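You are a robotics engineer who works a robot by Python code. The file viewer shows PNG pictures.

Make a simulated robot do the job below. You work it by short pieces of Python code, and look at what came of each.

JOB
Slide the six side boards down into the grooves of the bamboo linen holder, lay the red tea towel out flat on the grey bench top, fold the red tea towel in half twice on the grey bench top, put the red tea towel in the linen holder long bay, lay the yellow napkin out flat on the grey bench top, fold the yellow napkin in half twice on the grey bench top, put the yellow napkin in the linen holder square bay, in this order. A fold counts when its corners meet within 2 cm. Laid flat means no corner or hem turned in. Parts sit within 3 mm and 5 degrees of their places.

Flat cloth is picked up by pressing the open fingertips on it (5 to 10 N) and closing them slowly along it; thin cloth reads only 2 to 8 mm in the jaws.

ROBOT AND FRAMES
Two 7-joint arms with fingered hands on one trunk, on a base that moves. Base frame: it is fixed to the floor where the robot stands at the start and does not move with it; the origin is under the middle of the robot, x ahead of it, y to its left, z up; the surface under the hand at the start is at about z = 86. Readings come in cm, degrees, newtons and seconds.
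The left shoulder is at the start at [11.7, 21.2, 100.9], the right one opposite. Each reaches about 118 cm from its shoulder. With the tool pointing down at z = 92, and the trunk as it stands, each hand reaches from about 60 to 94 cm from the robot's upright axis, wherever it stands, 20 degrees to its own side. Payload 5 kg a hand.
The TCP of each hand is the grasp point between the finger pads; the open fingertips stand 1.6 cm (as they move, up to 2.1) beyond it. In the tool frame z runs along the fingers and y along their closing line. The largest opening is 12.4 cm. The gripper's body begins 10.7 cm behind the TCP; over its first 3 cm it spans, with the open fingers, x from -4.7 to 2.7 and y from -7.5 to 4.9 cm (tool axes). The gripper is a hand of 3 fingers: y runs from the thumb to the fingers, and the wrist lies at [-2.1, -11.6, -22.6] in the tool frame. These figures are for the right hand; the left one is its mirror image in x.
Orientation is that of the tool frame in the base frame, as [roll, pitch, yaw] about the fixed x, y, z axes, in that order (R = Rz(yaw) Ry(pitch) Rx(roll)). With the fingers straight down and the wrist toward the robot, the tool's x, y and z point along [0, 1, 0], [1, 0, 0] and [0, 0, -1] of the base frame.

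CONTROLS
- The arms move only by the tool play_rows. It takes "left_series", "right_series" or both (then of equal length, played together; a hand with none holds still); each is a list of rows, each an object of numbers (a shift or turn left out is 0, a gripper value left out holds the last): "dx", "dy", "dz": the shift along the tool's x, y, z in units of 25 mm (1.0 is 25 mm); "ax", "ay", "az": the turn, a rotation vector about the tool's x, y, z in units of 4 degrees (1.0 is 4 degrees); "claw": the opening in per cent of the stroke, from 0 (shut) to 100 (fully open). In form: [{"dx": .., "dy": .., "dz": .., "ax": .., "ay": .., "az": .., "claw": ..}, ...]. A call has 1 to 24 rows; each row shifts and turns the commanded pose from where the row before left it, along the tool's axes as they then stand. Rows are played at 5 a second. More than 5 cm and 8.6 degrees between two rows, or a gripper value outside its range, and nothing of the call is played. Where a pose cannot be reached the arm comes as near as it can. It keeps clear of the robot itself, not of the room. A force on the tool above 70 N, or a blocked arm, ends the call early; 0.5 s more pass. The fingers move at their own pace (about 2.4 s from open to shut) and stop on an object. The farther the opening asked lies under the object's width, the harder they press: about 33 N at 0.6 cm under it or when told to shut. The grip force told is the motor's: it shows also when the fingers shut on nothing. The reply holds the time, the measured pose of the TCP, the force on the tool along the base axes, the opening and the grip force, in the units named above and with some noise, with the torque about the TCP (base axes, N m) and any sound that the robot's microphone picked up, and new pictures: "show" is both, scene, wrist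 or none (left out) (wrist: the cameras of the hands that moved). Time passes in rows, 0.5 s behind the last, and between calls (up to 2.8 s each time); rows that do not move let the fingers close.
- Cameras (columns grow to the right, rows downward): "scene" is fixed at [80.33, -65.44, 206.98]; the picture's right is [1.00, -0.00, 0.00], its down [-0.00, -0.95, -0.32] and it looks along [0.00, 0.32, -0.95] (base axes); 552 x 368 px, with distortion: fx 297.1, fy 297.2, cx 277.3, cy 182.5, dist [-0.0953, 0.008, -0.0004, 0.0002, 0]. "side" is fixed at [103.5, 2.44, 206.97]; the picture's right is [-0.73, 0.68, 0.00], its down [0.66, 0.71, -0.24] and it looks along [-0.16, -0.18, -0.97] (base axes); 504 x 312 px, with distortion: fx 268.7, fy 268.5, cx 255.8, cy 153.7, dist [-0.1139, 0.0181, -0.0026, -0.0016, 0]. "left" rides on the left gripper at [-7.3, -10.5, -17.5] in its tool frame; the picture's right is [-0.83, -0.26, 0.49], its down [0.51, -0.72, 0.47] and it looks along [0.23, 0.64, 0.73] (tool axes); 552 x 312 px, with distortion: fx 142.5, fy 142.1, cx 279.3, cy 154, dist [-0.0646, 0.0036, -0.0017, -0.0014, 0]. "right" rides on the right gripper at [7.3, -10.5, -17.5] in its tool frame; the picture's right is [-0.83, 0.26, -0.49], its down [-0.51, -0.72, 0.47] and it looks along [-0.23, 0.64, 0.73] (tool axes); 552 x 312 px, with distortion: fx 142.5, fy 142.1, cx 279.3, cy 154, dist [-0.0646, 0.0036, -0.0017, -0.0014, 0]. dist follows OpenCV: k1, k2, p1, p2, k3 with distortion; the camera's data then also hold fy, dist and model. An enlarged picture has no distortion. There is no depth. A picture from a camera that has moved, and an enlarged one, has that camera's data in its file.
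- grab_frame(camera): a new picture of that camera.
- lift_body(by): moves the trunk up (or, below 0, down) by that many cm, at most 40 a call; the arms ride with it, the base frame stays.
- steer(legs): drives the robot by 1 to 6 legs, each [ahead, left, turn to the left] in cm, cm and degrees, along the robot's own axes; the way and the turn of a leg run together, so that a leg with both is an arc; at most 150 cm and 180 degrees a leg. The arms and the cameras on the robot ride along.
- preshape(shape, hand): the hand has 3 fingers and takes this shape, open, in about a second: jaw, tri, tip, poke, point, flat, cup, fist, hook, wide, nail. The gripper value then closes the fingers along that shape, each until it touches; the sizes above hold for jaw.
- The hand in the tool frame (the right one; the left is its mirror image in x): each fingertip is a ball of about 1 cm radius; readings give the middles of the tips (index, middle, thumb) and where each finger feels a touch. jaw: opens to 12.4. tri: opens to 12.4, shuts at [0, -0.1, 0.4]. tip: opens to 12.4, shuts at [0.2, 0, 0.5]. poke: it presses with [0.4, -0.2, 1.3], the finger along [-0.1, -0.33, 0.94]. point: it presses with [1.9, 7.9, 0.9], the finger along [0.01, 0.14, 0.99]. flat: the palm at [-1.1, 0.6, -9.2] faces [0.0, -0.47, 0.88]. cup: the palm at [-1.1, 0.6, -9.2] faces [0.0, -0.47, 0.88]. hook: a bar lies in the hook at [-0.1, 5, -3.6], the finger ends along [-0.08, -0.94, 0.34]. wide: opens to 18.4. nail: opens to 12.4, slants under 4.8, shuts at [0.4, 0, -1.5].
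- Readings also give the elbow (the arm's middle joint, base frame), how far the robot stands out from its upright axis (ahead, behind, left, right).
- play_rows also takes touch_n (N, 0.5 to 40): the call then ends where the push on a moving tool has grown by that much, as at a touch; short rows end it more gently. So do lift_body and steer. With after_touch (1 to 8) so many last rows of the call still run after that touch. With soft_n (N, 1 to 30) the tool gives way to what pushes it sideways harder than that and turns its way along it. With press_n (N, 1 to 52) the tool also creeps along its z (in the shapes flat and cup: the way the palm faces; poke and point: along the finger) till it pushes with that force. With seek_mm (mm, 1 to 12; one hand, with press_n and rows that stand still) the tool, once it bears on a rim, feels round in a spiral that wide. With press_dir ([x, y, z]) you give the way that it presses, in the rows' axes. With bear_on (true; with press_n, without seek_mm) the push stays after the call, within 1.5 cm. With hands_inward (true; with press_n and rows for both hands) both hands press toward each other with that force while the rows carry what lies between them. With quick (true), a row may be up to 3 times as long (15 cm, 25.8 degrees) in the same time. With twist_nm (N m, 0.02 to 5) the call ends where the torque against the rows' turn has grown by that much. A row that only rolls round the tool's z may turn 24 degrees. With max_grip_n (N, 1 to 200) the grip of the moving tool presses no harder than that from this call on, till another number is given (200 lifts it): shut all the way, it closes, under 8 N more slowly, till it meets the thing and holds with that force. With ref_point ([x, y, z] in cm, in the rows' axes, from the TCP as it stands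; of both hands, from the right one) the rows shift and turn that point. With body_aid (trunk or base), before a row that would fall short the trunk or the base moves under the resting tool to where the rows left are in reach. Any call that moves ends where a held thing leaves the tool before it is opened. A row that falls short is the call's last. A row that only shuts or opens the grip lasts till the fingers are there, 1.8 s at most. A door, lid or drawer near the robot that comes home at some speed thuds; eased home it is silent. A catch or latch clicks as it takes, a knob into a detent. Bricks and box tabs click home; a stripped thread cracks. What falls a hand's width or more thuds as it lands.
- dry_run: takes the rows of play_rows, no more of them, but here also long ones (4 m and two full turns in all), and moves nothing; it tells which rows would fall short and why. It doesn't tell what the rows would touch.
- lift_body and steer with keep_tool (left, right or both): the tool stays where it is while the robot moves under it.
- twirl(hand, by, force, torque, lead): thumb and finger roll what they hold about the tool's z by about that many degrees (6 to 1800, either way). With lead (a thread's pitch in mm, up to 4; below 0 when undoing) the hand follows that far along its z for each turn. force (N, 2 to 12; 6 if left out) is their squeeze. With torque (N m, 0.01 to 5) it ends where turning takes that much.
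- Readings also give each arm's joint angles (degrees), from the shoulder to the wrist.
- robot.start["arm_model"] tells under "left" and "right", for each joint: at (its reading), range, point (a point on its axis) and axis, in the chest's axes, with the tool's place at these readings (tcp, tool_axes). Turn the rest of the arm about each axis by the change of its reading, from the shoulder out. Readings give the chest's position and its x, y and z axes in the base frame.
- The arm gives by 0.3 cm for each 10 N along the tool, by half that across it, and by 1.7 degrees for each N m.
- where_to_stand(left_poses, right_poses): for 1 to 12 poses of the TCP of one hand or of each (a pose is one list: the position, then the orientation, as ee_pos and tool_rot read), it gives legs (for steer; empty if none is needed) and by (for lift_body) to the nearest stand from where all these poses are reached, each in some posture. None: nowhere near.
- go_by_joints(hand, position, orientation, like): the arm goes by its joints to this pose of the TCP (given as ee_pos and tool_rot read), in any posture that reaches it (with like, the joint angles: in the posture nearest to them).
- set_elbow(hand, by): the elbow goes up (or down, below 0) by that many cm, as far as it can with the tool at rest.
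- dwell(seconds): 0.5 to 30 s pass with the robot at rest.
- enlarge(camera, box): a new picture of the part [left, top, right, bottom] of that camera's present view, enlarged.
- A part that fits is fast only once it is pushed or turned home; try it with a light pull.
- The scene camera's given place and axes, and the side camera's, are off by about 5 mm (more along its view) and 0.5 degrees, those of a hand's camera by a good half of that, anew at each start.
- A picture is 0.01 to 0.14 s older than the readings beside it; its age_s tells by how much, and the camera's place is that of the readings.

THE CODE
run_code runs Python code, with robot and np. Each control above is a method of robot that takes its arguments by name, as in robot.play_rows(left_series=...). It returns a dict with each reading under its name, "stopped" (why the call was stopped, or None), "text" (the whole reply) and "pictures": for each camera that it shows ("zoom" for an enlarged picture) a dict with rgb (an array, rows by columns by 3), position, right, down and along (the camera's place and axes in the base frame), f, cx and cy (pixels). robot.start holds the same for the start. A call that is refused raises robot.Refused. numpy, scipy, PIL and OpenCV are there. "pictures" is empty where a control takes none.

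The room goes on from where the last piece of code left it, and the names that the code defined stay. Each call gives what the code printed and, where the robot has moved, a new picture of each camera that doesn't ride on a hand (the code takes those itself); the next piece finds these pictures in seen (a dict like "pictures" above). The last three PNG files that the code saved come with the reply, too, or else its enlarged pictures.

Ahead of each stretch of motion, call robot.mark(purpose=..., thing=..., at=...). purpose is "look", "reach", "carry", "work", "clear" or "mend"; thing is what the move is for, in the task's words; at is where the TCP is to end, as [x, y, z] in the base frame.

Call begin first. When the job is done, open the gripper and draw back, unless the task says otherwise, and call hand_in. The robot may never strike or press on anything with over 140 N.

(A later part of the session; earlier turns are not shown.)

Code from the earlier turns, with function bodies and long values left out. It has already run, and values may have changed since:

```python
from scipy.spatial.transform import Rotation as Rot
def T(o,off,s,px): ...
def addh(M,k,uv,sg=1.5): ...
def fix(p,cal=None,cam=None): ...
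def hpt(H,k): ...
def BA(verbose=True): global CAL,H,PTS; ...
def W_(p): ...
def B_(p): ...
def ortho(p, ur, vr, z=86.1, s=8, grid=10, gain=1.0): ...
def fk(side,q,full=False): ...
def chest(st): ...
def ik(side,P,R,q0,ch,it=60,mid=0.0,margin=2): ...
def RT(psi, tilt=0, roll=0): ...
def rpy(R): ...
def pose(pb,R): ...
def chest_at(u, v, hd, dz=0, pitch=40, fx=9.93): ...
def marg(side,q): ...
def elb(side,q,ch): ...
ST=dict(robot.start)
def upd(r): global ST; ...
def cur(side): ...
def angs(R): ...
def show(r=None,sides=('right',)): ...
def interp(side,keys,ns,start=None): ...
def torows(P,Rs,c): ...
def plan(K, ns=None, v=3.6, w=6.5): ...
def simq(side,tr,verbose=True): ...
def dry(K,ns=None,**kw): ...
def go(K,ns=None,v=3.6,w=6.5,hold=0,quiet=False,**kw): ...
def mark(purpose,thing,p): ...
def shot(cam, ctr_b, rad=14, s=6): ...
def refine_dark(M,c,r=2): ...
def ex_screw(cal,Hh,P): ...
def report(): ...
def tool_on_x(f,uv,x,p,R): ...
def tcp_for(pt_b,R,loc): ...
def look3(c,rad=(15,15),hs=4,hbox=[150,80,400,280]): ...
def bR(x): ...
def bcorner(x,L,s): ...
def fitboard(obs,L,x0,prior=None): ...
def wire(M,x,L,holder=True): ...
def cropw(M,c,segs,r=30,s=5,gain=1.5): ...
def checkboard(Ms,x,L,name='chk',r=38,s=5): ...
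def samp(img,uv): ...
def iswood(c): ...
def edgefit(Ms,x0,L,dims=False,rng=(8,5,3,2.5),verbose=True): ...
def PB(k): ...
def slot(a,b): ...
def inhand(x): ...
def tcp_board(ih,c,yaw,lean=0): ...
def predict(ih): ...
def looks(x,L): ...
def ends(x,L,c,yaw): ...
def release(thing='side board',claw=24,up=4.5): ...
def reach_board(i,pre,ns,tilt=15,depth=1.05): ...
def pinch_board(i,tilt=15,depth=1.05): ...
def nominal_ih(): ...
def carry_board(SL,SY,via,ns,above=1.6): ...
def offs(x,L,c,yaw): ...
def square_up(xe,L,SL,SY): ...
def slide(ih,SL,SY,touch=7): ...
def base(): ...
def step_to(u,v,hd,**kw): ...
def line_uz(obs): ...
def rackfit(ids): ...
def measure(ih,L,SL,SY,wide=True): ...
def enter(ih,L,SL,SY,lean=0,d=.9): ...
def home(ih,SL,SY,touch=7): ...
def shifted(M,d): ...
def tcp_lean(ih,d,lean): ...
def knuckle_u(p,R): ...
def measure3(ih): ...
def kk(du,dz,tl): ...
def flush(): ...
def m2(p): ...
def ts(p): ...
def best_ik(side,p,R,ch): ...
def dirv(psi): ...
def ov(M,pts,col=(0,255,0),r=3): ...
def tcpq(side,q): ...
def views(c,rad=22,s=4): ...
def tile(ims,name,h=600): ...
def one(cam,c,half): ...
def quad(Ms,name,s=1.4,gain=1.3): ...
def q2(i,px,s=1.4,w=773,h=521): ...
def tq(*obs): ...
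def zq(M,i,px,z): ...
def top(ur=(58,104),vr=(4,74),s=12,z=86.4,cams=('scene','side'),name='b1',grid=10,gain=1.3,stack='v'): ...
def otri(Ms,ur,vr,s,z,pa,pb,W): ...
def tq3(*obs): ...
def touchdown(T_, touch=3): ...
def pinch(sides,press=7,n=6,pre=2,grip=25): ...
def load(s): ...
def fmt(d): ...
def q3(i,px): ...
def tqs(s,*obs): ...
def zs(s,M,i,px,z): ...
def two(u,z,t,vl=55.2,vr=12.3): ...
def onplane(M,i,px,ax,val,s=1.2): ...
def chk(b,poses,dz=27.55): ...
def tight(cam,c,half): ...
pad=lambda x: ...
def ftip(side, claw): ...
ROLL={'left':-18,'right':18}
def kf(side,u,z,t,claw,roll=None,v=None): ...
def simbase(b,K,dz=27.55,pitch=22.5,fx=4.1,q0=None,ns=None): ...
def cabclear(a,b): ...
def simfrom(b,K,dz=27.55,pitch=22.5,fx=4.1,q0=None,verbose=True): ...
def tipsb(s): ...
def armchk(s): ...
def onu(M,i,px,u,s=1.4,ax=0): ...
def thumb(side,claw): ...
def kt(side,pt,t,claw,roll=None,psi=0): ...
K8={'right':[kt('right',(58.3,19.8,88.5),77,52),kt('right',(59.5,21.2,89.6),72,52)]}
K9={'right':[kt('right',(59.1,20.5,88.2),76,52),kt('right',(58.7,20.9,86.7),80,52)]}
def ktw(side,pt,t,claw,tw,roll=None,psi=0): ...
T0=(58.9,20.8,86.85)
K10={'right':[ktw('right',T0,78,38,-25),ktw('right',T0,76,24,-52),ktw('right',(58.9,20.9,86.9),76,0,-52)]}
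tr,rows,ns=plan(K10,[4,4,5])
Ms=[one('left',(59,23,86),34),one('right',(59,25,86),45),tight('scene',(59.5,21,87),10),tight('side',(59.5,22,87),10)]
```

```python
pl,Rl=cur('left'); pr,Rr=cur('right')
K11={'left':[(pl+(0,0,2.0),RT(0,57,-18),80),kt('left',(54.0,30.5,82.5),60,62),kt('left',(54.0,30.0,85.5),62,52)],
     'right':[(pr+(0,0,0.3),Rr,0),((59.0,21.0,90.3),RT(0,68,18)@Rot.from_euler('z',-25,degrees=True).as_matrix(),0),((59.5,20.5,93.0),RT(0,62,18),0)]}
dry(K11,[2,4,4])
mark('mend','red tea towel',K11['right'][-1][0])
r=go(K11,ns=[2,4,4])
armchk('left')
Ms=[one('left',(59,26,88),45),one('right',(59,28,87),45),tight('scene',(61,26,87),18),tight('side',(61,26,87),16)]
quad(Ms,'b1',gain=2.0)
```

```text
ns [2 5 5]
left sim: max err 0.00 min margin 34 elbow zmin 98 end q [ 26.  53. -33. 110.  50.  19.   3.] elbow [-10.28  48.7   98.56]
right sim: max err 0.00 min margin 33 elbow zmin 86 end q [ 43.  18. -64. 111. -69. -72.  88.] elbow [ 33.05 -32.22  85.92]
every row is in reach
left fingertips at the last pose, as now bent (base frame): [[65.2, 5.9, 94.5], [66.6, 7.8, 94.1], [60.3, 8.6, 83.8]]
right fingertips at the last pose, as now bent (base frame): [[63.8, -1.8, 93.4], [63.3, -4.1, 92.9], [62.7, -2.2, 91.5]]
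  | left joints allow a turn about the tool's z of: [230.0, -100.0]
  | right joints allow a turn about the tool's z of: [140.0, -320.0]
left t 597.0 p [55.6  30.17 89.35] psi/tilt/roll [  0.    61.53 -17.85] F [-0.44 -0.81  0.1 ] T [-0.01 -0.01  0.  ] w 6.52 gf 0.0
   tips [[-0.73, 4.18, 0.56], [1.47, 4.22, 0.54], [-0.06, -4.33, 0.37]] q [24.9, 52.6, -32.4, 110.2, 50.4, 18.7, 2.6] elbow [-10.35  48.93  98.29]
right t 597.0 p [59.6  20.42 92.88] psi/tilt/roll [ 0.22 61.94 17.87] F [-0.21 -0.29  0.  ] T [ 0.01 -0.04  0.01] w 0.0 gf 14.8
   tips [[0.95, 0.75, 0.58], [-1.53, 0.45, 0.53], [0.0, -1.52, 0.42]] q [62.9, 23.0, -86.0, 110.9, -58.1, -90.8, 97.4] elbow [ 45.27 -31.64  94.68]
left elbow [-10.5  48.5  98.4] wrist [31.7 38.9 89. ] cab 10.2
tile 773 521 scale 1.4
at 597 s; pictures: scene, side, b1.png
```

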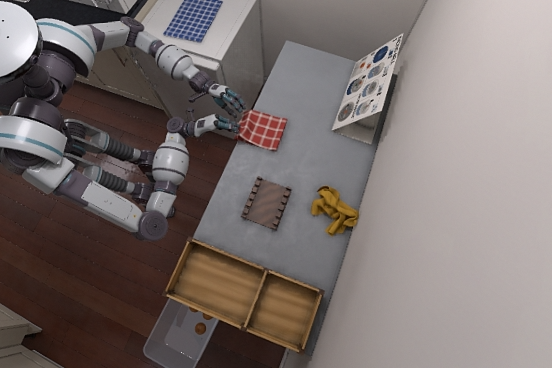

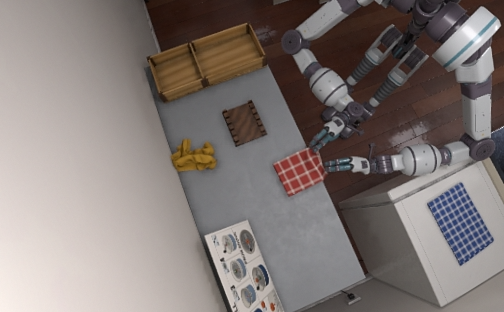

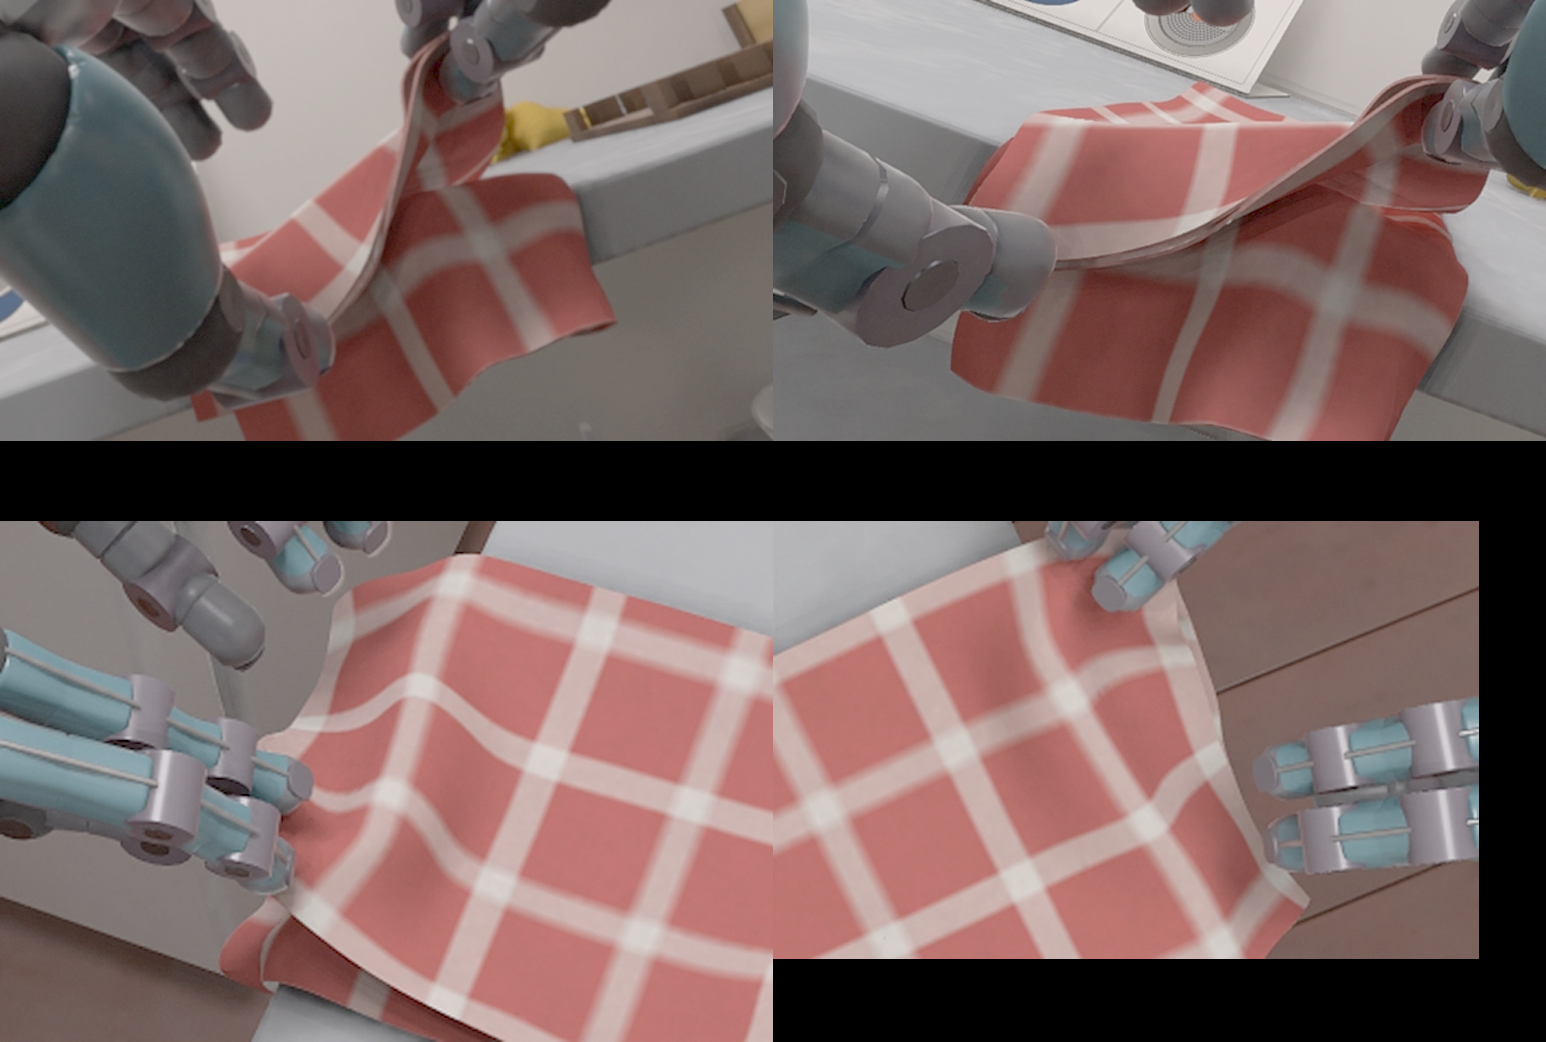

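```python
print('hem s2',tqs(1.4,(Ms[0],0,(372,270)),(Ms[1],1,(1213,230)),(Ms[3],3,(1222,748))),tqs(1.4,(Ms[0],0,(372,270)),(Ms[3],3,(1222,748))))
print('hem s1',tqs(1.4,(Ms[2],2,(330,640)),(Ms[3],3,(1288,882))))
print('corner',tqs(1.4,(Ms[2],2,(337,597)),(Ms[3],3,(1308,903))))
print('x s1',tqs(1.4,(Ms[2],2,(458,580)),(Ms[3],3,(1225,948))))
print('x s2',tqs(1.4,(Ms[2],2,(418,686)),(Ms[3],3,(1147,822))))
print('x s3',tqs(1.4,(Ms[2],2,(390,793)),(Ms[3],3,(1070,695))))
```

```text
hem s2 (array([57.64, 26.78, 86.42]), array([0.29, 0.34, 0.14])) (array([57.47, 26.85, 86.15]), array([0.02, 0.02]))
hem s1 (array([56.56, 31.72, 83.59]), array([0.02, 0.02]))
corner (array([56.57, 32.7 , 84.75]), array([0.05, 0.05]))
x s1 (array([60.85, 33.2 , 87.62]), array([0.08, 0.08]))
x s2 (array([61.67, 28.48, 88.85]), array([0.04, 0.04]))
x s3 (array([62.78, 23.83, 90.52]), array([0.04, 0.04]))
at 597 s; pictures: none, as the robot has not moved
```

```python
print('C s2 end',tqs(1.4,(Ms[0],0,(447,403)),(Ms[1],1,(1163,421))))
print('C x s2',tqs(1.4,(Ms[0],0,(388,300)),(Ms[1],1,(1213,265))))
for rl in (-18,-8,0,6):
    K12={'left':[kt('left',(55.2,30.2,83.2),78,52,rl*.6-18*.4),kt('left',(58.2,30.3,83.0),86,52,rl),kt('left',(58.2,30.3,85.2),85,52,rl)]}
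    print(rl,end=' '); simfrom(tuple(np.round(base(),1).tolist()),K12)
```

```text
C s2 end (array([58.56, 25.98, 81.12]), array([0.08, 0.08]))
C x s2 (array([60.07, 26.61, 84.8 ]), array([0.23, 0.23]))
-18 (-0.5, -9.2, 19.6) left start [56. 30. 89.] err 0.00 marg 35 cab 6 [ 31.  45. -39.  95.  35.  48.   8.] [-5. 46. 94.]
-8 (-0.5, -9.2, 19.6) left start [56. 30. 89.] err 0.00 marg 35 cab 7 [ 25.  40. -32.  98.  39.  43.  -4.] [-7. 42. 91.]
0 (-0.5, -9.2, 19.6) left start [56. 30. 89.] err 0.00 marg 34 cab 9 [ 21.  34. -27. 101.  41.  40. -14.] [-9. 38. 88.]
6 (-0.5, -9.2, 19.6) left start [56. 30. 89.] err 0.00 marg 34 cab 9 [ 19.  29. -24. 102.  42.  38. -21.] [-9. 34. 86.]
at 597 s; pictures: none, as the robot has not moved
```

```python
K12={'left':[kt('left',(55.0,30.1,83.2),77,52,-5),kt('left',(58.2,30.3,82.9),86,52,2),kt('left',(58.3,30.3,85.4),85,52,2)]}
tr,rows,ns=plan(K12,[4,3,3]); print(ns,robot.dry_run(left_series=rows['left'])['text'][:100])
mark('mend','red tea towel',K12['left'][-1][0])
r=go(K12,ns=[4,3,3])
armchk('left'); print(tipsb('left').round(2))
Ms=[one('left',(59,27,87),45),one('right',(59,29,86),40),tight('scene',(60,28,87),16),tight('side',(60,28,87),14)]
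quad(Ms,'b1',gain=2.0)
```

```text
[4 3 3] every row is in reach
left fingertips at the last pose, as now bent (base frame): [[65.8, 5.9, 94.0]
  | left joints allow a turn about the tool's z of: [220.0, -40.0]
left t 599.7 p [58.37 30.01 89.92] psi/tilt/roll [ 4.33 85.3  -2.44] F [ 0.07 -0.19  0.8 ] T [ 0.01 -0.01  0.02] w 6.52 gf 0.2
   tips [[-0.73, 4.18, 0.56], [1.47, 4.22, 0.54], [-0.06, -4.33, 0.37]] q [20.5, 32.5, -26.1, 101.3, 42.2, 39.1, -16.6] elbow [-8.54 36.03 87.46]
left elbow [-8.7 35.9 87.6] wrist [34.8 31.2 80.2] cab 11.5
[[59.29 29.32 94.04]
 [59.2  31.52 94.08]
 [58.38 29.93 85.57]]
tile 773 521 scale 1.4
at 600 s; pictures: scene, side, b1.png
```

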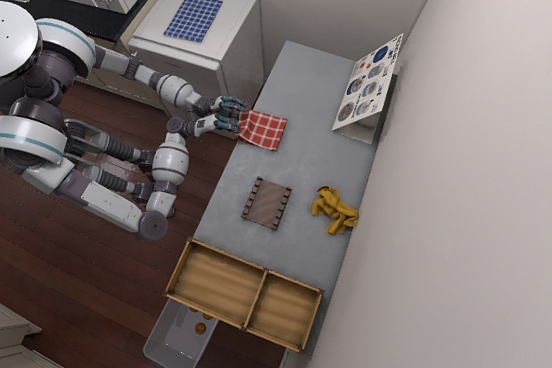

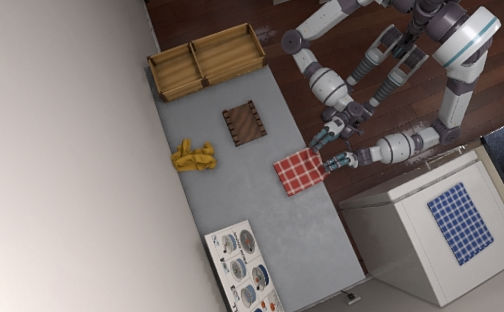

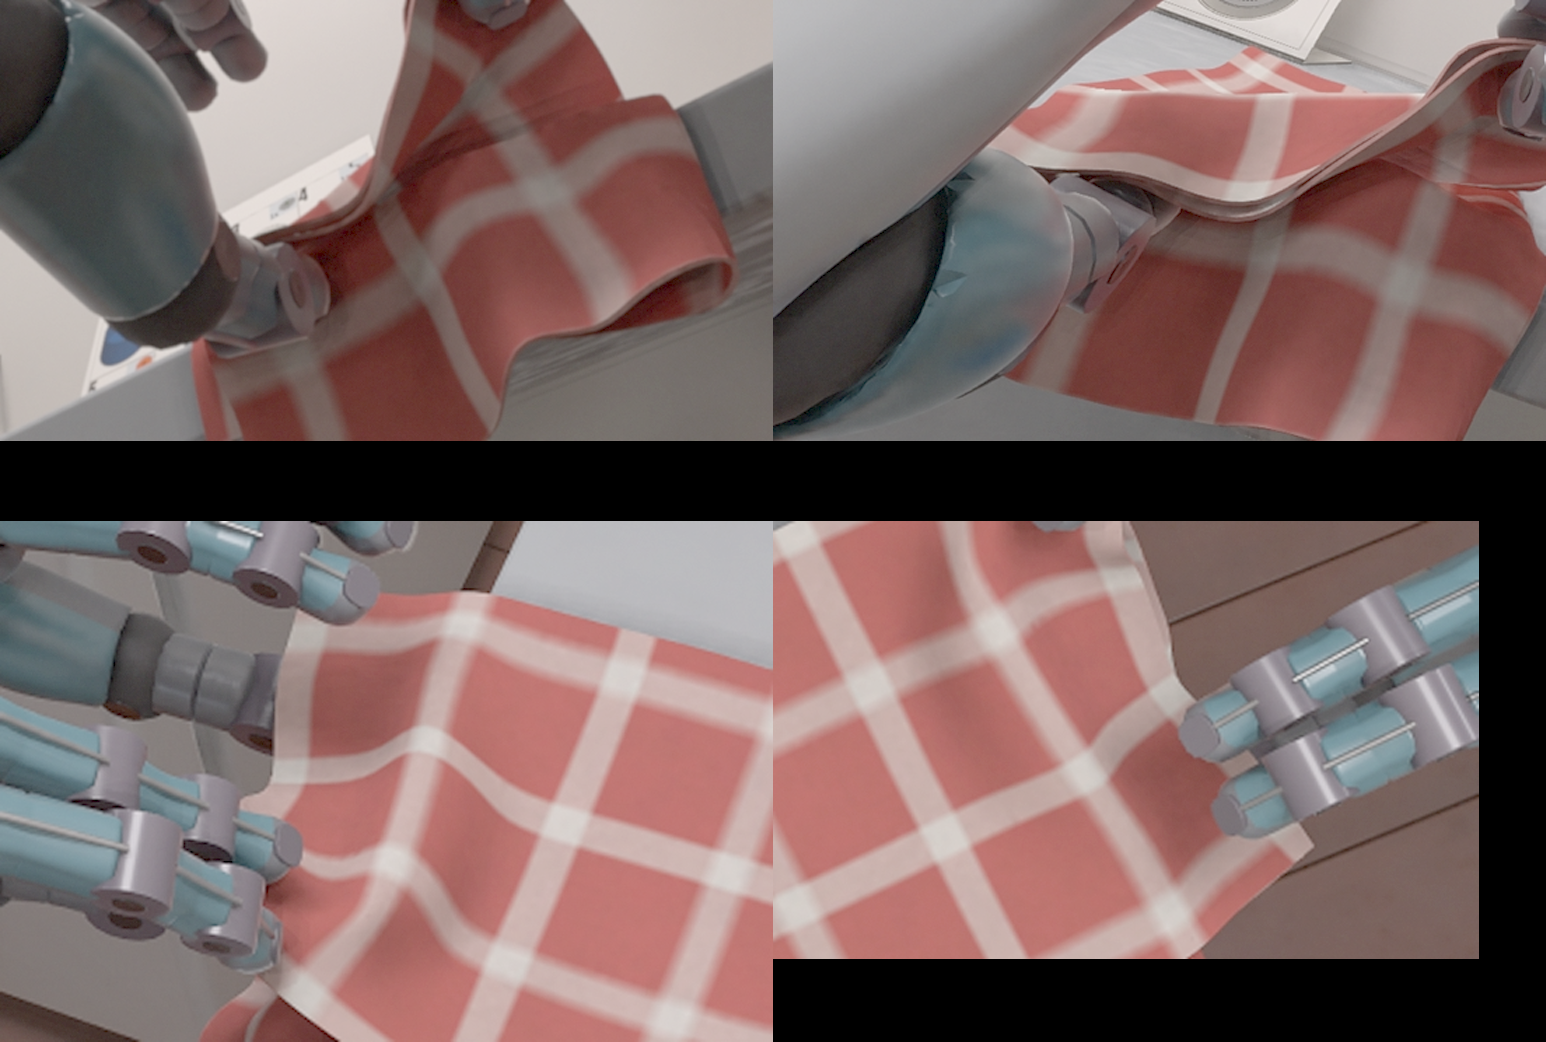

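```python
K13={'left':[kt('left',(58.5,30.4,87.6),77,38,-9),kt('left',(58.8,30.6,88.9),70,18,-16),kt('left',(58.9,30.7,89.3),68,0,-18)]}
tr,rows,ns=plan(K13,[4,4,4]); print(ns,robot.dry_run(left_series=rows['left'])['text'][:100])
mark('mend','red tea towel',K13['left'][-1][0])
r=go(K13,ns=[4,4,4],hold=2,max_grip_n=15)
armchk('left'); print(tipsb('left').round(2))
Ms=[one('left',(59,27,89),45),one('right',(59,29,88),40),tight('scene',(60,27,89),16),tight('side',(60,27,89),14)]
quad(Ms,'b1',gain=2.0)
```

```text
[4 4 4] every row is in reach
left fingertips at the last pose, as now bent (base frame): [[67.4, 5.9, 94.2]
  | left joints allow a turn about the tool's z of: [230.0, -60.0]
left t 603.2 p [58.87 30.81 90.25] psi/tilt/roll [ -0.05  67.97 -17.56] F [ 0.17  0.39 -0.3 ] T [-0.02  0.    0.01] w 0.01 gf 5.4
   tips [[-0.83, 0.73, 0.61], [1.69, 0.36, 0.63], [0.04, -1.23, 0.51]] q [30.5, 50.3, -36.3, 104.6, 45.4, 25.4, 6.3] elbow [-7.32 48.41 97.43]
left elbow [-7.2 48.2 97.4] wrist [35.1 39.6 87.5] cab 9.2
[[59.45 29.84 90.8 ]
 [60.04 32.23 90.17]
 [58.87 30.7  88.92]]
tile 773 521 scale 1.4
at 604 s; pictures: scene, side, b1.png
```

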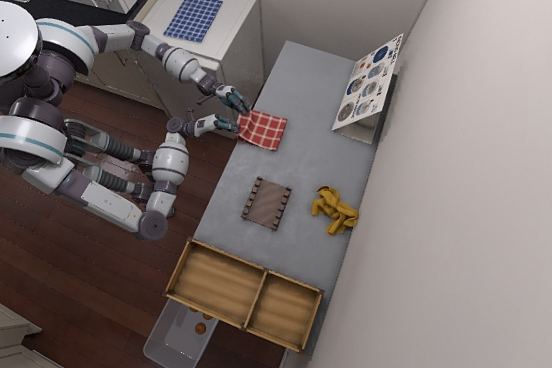

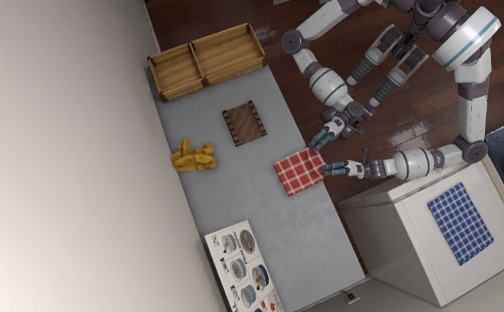

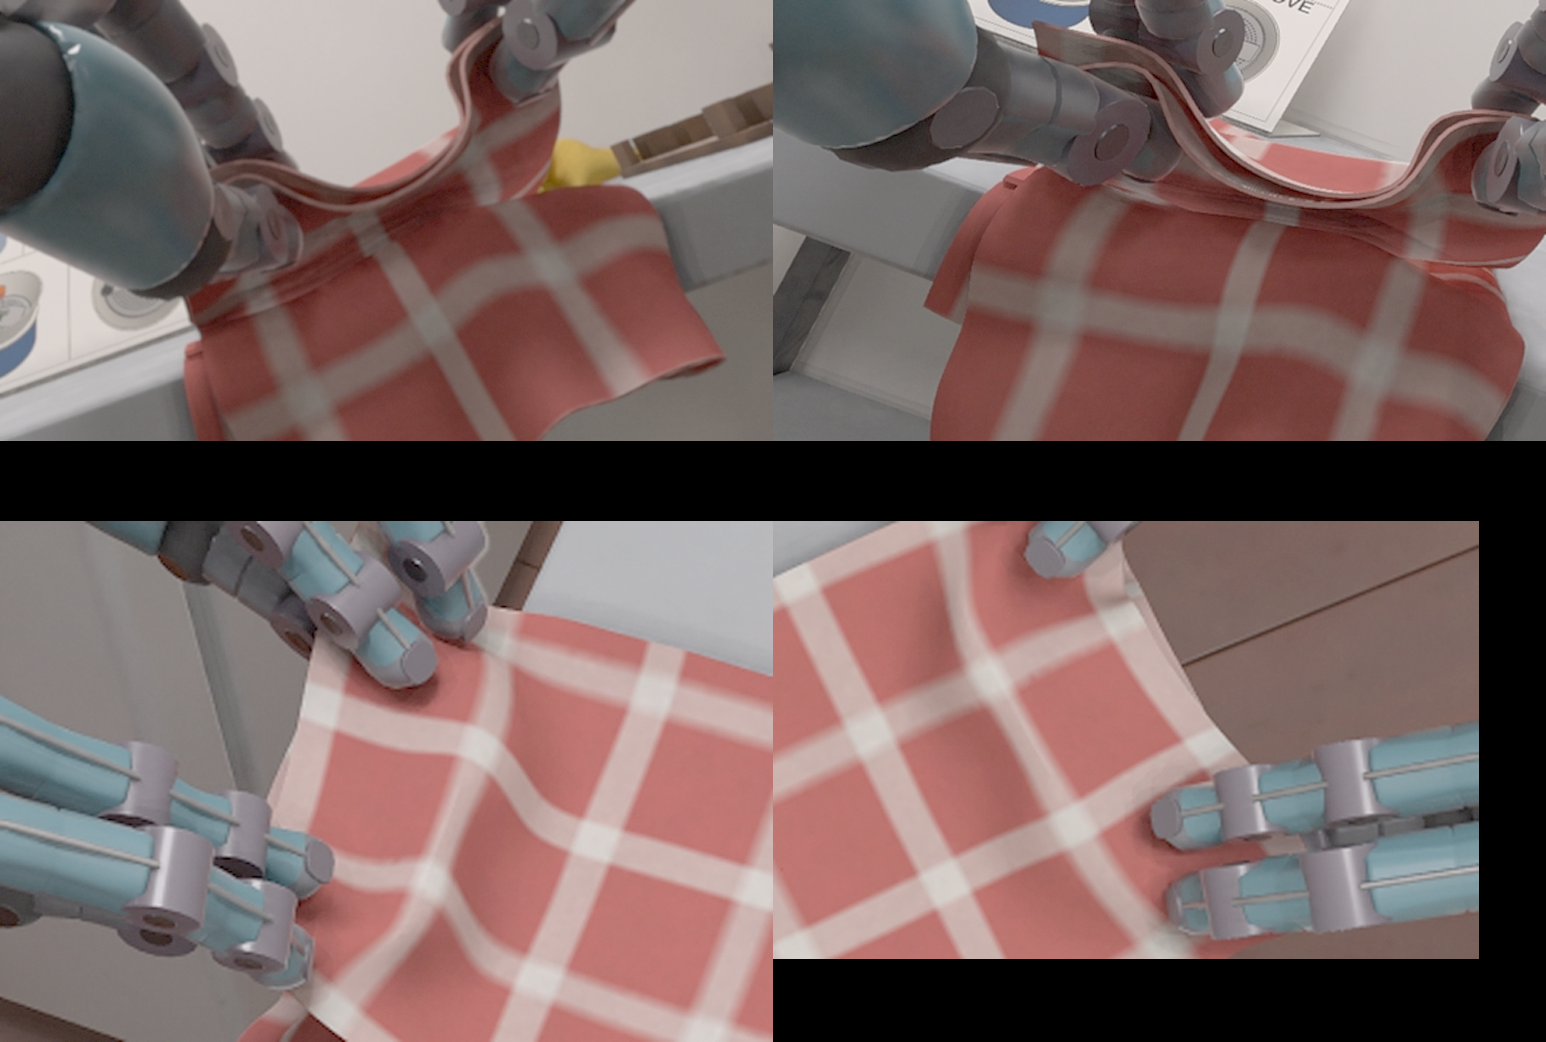

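```python
def both(u,vc,z,t,sp=11.8,claw=0,du=0,dz=0):
    return {'left':((u+du/2,vc+sp/2,z+dz/2),RT(0,t,-18),claw),'right':((u-du/2,vc-sp/2,z-dz/2),RT(0,t,18),claw)}
def KK(*ks): return {s:[k[s] for k in ks] for s in ('left','right')}
K14=KK(both(61,25.7,96,58,11.3),both(64,24.5,108,42),both(60,21.5,120,32),both(55,20,124,30))
dry(K14,[3,5,5,4])
Kn=KK(both(70,20,120,25),both(98,20,108,15),both(88,20,107,20),both(65,20,89,58))
simfrom(tuple(np.round(base(),1).tolist()),{s:K14[s]+Kn[s] for s in K14})
```

```text
ns [3 5 5 4]
left sim: max err 0.00 min margin 11 elbow zmin 96 end q [ 63.  51. -18. 133.  60. -66.  38.] elbow [  6.78  54.6  107.89]
right sim: max err 0.00 min margin 3 elbow zmin 90 end q [  59.  -12.  -33.  137.  -33. -112.   29.] elbow [36.17 -5.97 93.34]
every row is in reach
left fingertips at the last pose, as now bent (base frame): [[60.9, 3.0, 124.2], [61.7, 5.2, 123.3], [59.8, 4.2, 123.2]]
right fingertips at the last pose, as now bent (base frame): [[57.3, -6.0, 124.2], [56.6, -8.2, 123.4], [55.4, -6.2, 122.9]]
(-0.5, -9.2, 19.6) left start [59. 31. 90.] err 0.00 marg 11 cab 9 [ 33.  39. -31. 104.  25.   4.  22.] [-2. 43. 92.]
(-0.5, -9.2, 19.6) right start [60. 21. 93.] err 0.00 marg 3 cab 40 [ 30.  17. -44. 111. -70. -53.  87.] [ 24. -35.  83.]
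at 606 s; pictures: scene, side
```

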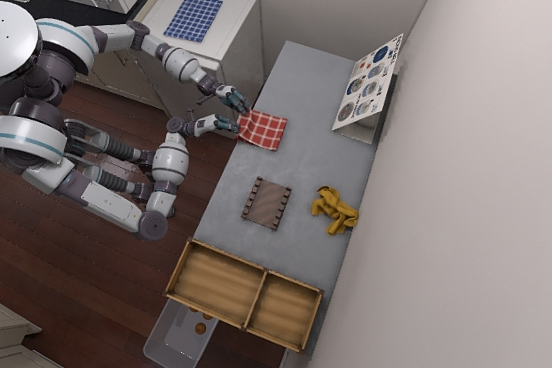

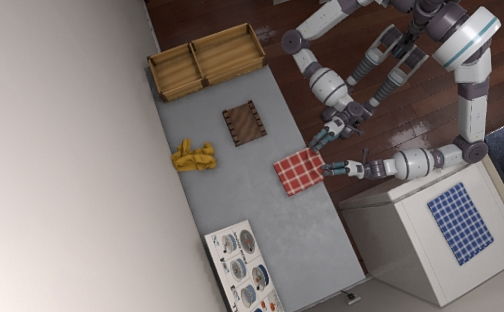

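```python
K14=KK(both(61,25.7,96,58,11.3),both(63,24.5,108,48),both(60,22,118,44),both(56,20,121,44))
tr,rows,ns=plan(K14,[3,5,5,4])
for s in K14: simq(s,tr[s])
mark('mend','red tea towel',K14['right'][-1][0])
r=go(K14,ns=[3,5,5,4],hold=2)
Ms=[one('left',(58,20,112),120),one('right',(58,20,112),120),one('scene',(57,20,95),42),one('side',(57,20,95),40)]
quad(Ms,'b1',gain=1.6)
```

```text
left sim: max err 0.00 min margin 9 elbow zmin 96 end q [ 47.  46. -10. 135.  49. -51.  30.] elbow [ 2.58 50.31 99.88]
right sim: max err 0.00 min margin 5 elbow zmin 89 end q [ 52.  -2. -41. 139. -38. -96.  37.] elbow [ 34.96 -15.11  88.52]
  | left joints allow a turn about the tool's z of: [220.0, -70.0]
  | right joints allow a turn about the tool's z of: [60.0, -330.0]
left t 610.4 p [ 55.91  25.85 121.05] psi/tilt/roll [ -0.48  44.13 -17.55] F [ 0.73  0.61 -0.4 ] T [ 0.02 -0.03  0.02] w 0.01 gf 15.3
   tips [[-0.98, 0.53, 0.71], [1.55, 0.07, 0.59], [-0.26, -1.13, 0.53]] q [47.0, 45.8, -9.9, 135.4, 48.7, -51.4, 30.0] elbow [ 2.64 50.38 99.5 ]
right t 610.4 p [ 56.    14.04 121.11] psi/tilt/roll [ 0.43 44.02 17.66] F [-0.56 -0.22  0.  ] T [0.03 0.01 0.01] w 0.0 gf 15.4
   tips [[0.95, 0.75, 0.58], [-1.53, 0.45, 0.53], [0.0, -1.52, 0.42]] q [78.9, 19.9, -62.4, 139.7, -18.5, -114.1, 70.2] elbow [ 53.54 -26.63 105.11]
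tile 773 521 scale 1.4
at 611 s; pictures: scene, side, b1.png
```

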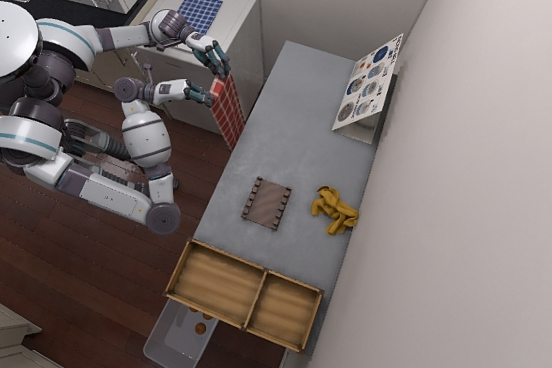

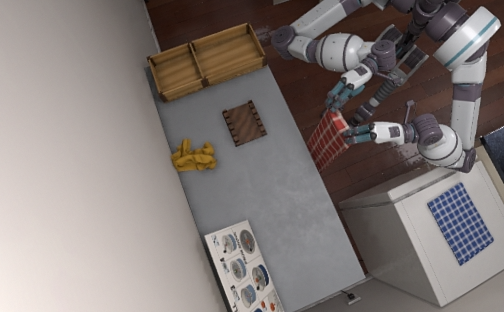

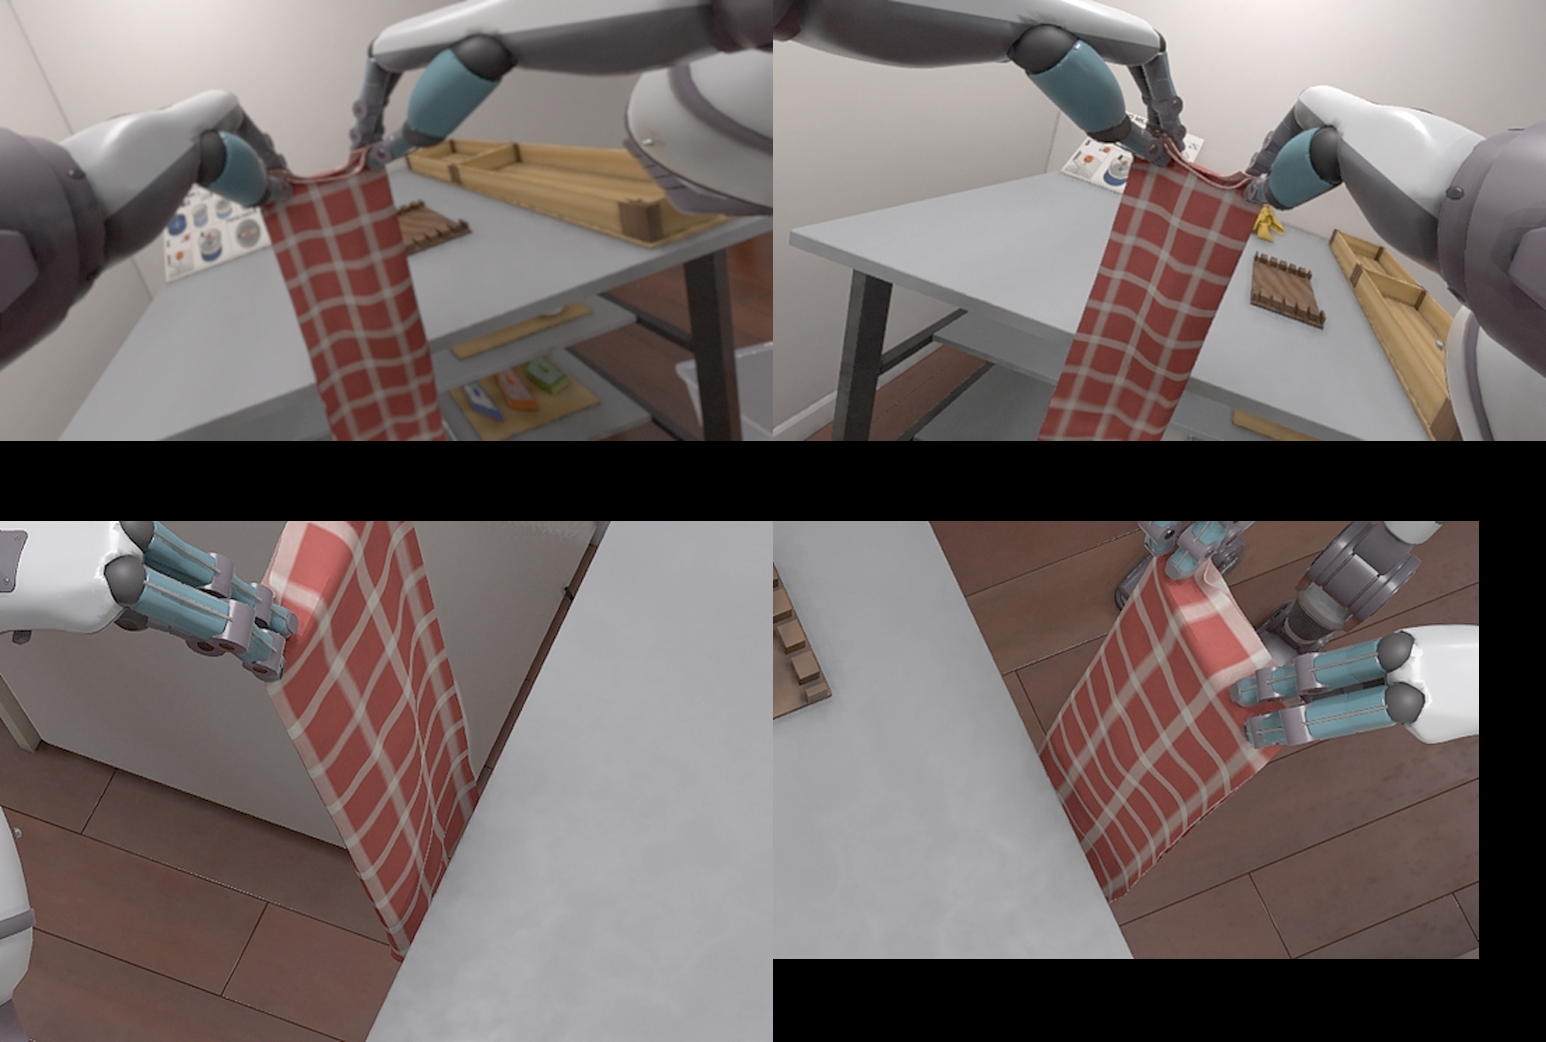

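```python
Ms=[one('left',(57,20,80),30),one('right',(57,20,80),30),tight('scene',(57,17,84),20),tight('side',(57,24,84),18)]
quad(Ms,'b1',gain=1.9)
```

```text
tile 773 521 scale 1.4
at 614 s; pictures: b1.png
```

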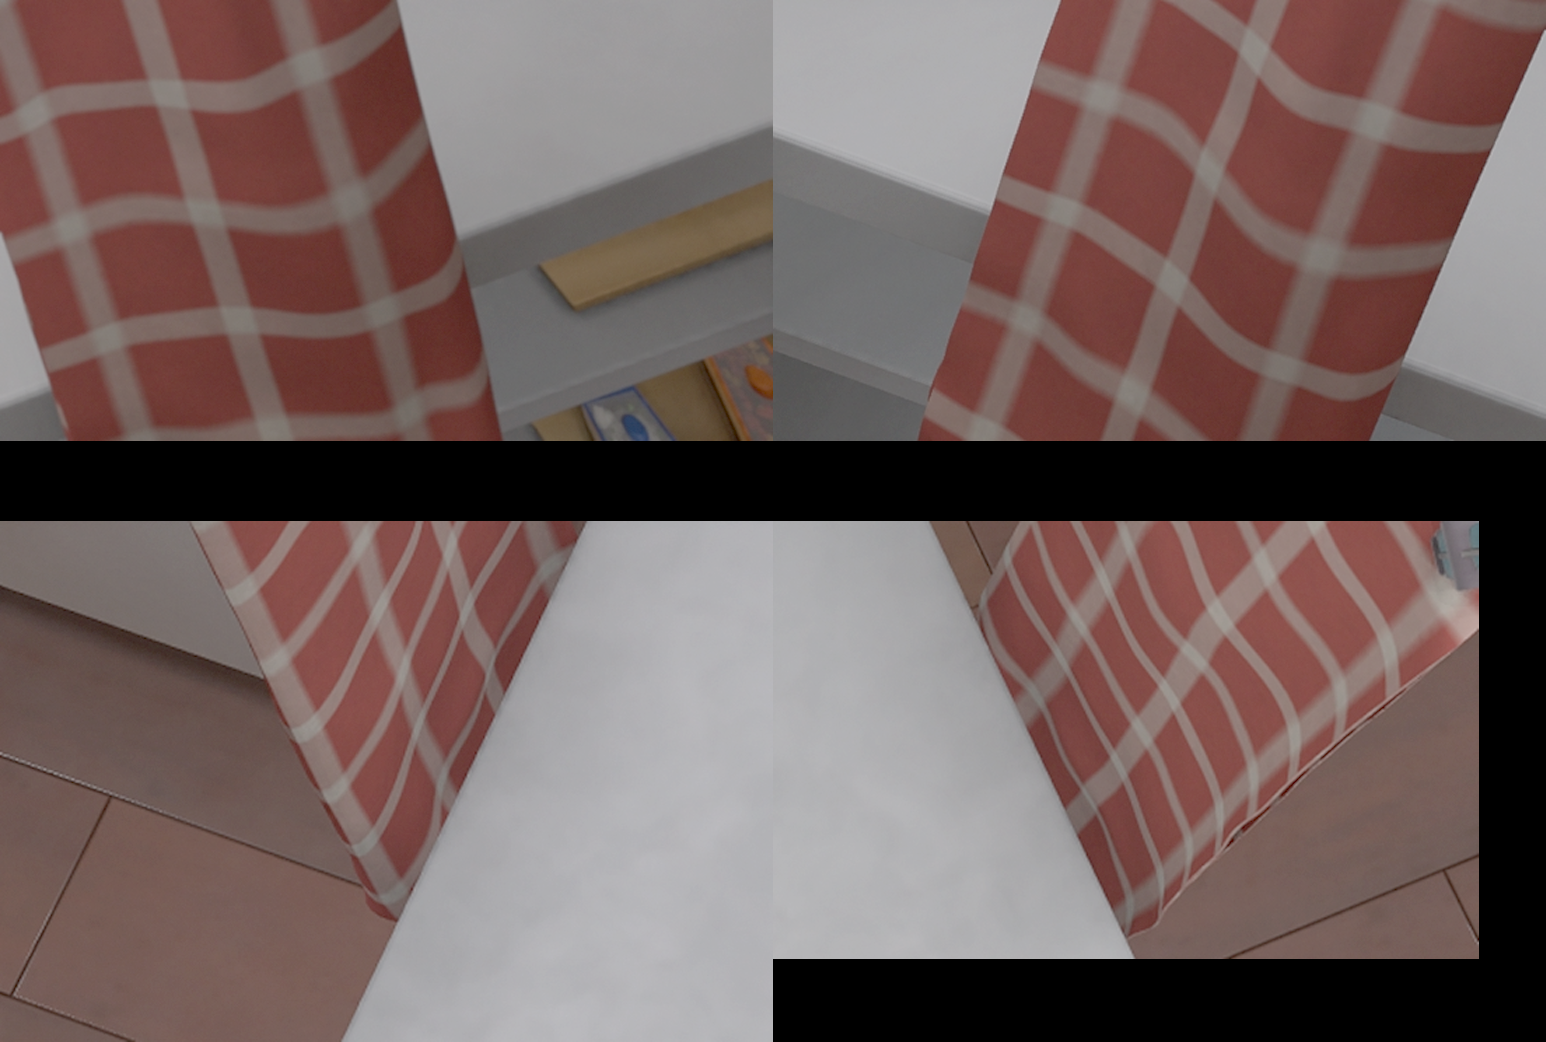

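```python
K15=KK(both(64,20,120,38),both(79,20,115,24),both(93,20,108,16))
tr,rows,ns=plan(K15,[4,6,7])
for s in K15: simq(s,tr[s])
print(robot.dry_run(left_series=rows['left'],right_series=rows['right'])['text'][:100])
mark('mend','red tea towel',K15['right'][-1][0])
r=go(K15,ns=[4,6,7])
Mt=top((54,100),(4,36),s=16,z=86.3,stack='h',name='b2',grid=5)
Ms=[one('left',(70,20,88),70),one('right',(70,20,88),70),tight('scene',(62,20,86),18),tight('side',(62,20,86),16)]
quad(Ms,'b1',gain=1.6)
```

```text
left sim: max err 0.00 min margin 8 elbow zmin 100 end q [ 87.  18. -43.  65.  57. -55.  12.] elbow [ 34.09  39.   111.45]
right sim: max err 0.00 min margin 3 elbow zmin 96 end q [ 74.  16. -30.  87.  10. -77.  52.] elbow [ 52.13 -24.61 102.35]
every row is in reach
left fingertips at the last pose, as now bent (base frame): [[96.4, -10.8, 107
  | left joints allow a turn about the tool's z of: [60.0, -100.0]
  | right joints allow a turn about the tool's z of: [80.0, -160.0]
left t 621.2 p [ 92.91  25.98 107.88] psi/tilt/roll [ -0.15  15.8  -18.32] F [-0.37 -2.08 -0.4 ] T [-0.03 -0.   -0.01] w 0.01 gf 14.7
   tips [[-0.98, 0.53, 0.71], [1.55, 0.07, 0.59], [-0.26, -1.13, 0.53]] q [84.9, 15.5, -35.9, 64.8, 53.8, -58.7, 8.8] elbow [ 34.32  36.94 109.6 ]
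right t 621.2 p [ 92.74  13.88 107.97] psi/tilt/roll [-0.35 16.09 18.34] F [-0.94  2.42  0.5 ] T [ 0.05 -0.02  0.  ] w 0.0 gf 15.3
   tips [[0.95, 0.75, 0.58], [-1.53, 0.45, 0.53], [0.0, -1.52, 0.42]] q [79.8, 23.0, -42.8, 87.5, 16.9, -74.7, 62.5] elbow [ 54.52 -29.51 106.84]
tile 773 521 scale 1.4
at 622 s; pictures: scene, side, b2.png, b1.png
```

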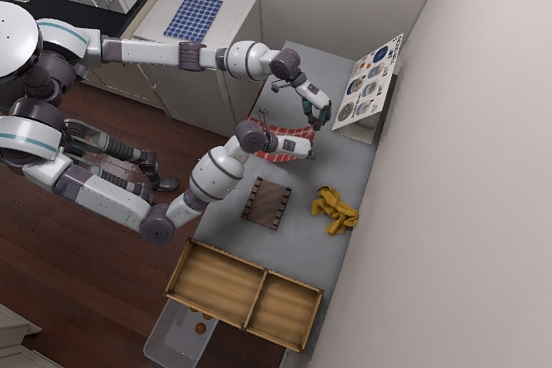

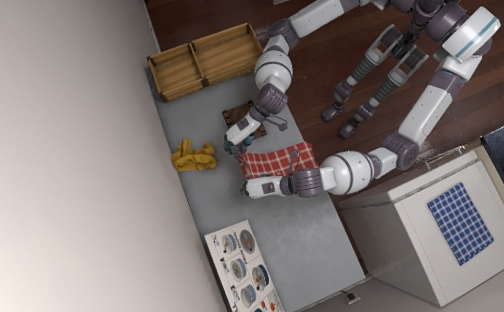

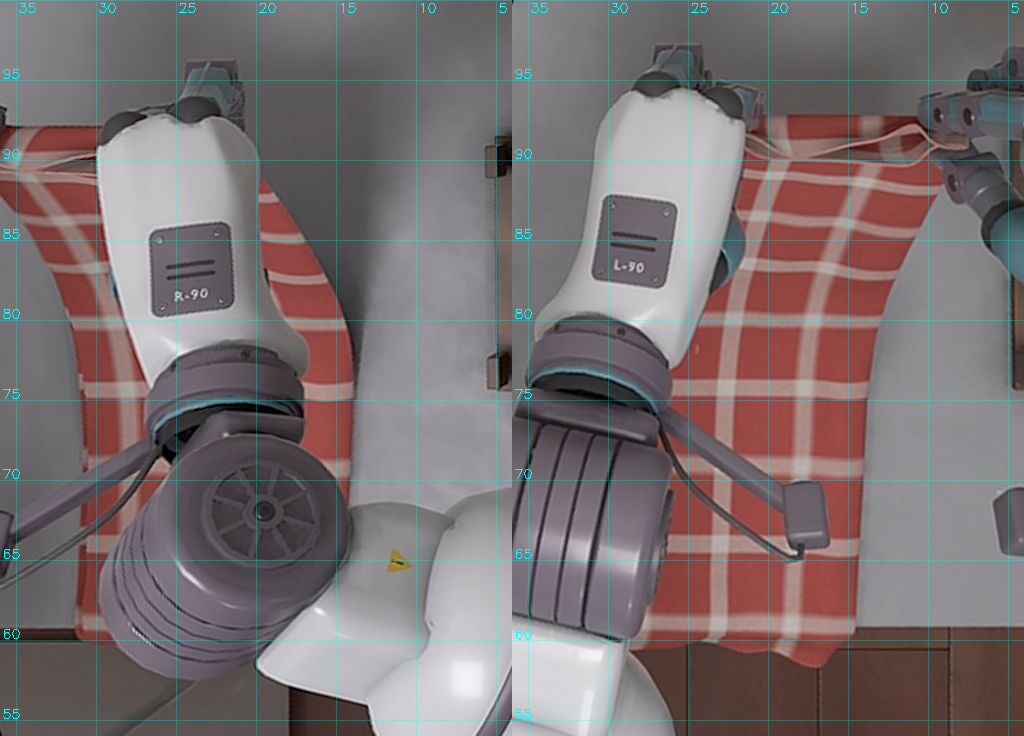

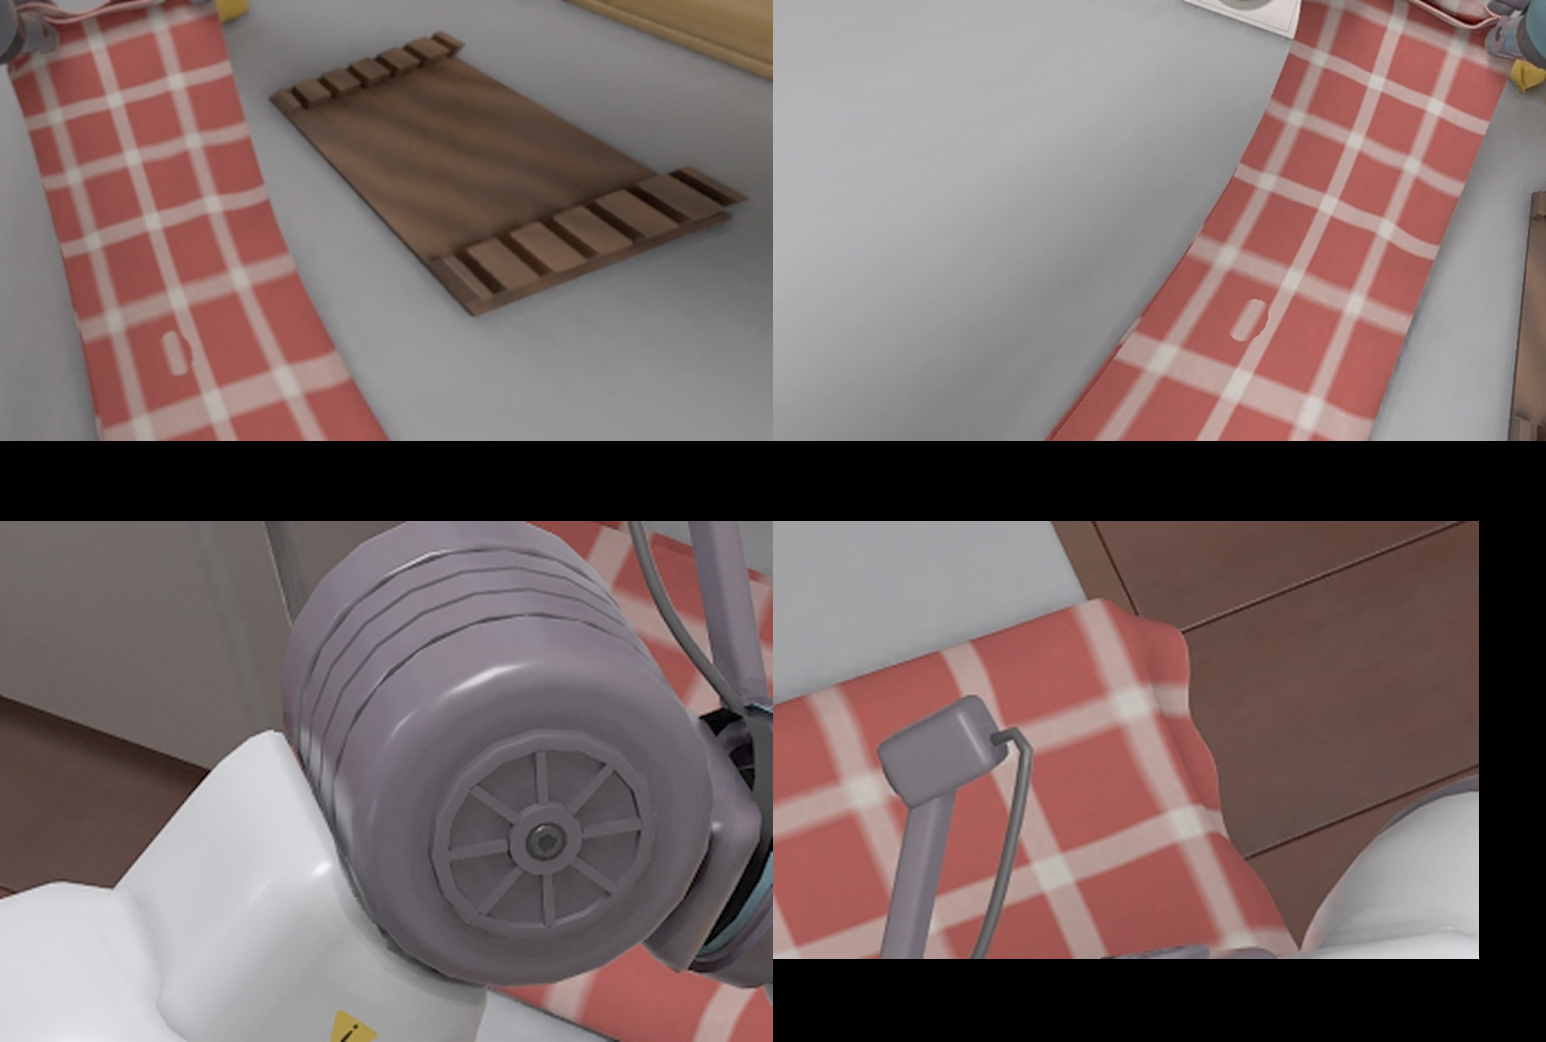

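```python
K16=KK(both(99.0,20.8,107.6,14,11.3))
mark('mend','red tea towel',K16['right'][-1][0])
r=go(K16,ns=[6])
Mt=top((54,100),(4,36),s=16,z=86.3,stack='h',name='b2',grid=5)
Ms=[one('left',(80,20,88),70),one('right',(80,20,88),70),tight('scene',(65,22,86),18),tight('side',(65,22,86),16)]
quad(Ms,'b1',gain=1.6)
```

```text
| left joints allow a turn about the tool's z of: [20.0, -80.0]
  | right joints allow a turn about the tool's z of: [90.0, -110.0]
left t 624.0 p [ 99.22  26.43 107.58] psi/tilt/roll [  0.04  14.1  -18.06] F [-0.57 -0.76 -0.5 ] T [-0.01  0.02  0.  ] w 0.01 gf 14.8
   tips [[-0.98, 0.53, 0.71], [1.55, 0.07, 0.59], [-0.26, -1.13, 0.53]] q [93.0, 7.7, -35.6, 43.8, 56.4, -55.1, -1.0] elbow [ 39.79  32.21 115.73]
right t 624.0 p [ 99.13  15.29 107.58] psi/tilt/roll [-0.07 13.84 17.73] F [ 0.2  -0.24 -0.7 ] T [ 0.01 -0.01 -0.02] w 0.0 gf 15.4
   tips [[0.95, 0.75, 0.58], [-1.53, 0.45, 0.53], [0.0, -1.52, 0.42]] q [84.9, 19.0, -43.0, 72.7, 20.0, -68.6, 57.6] elbow [ 56.27 -25.82 110.02]
tile 773 521 scale 1.4
at 625 s; pictures: scene, side, b2.png, b1.png
```

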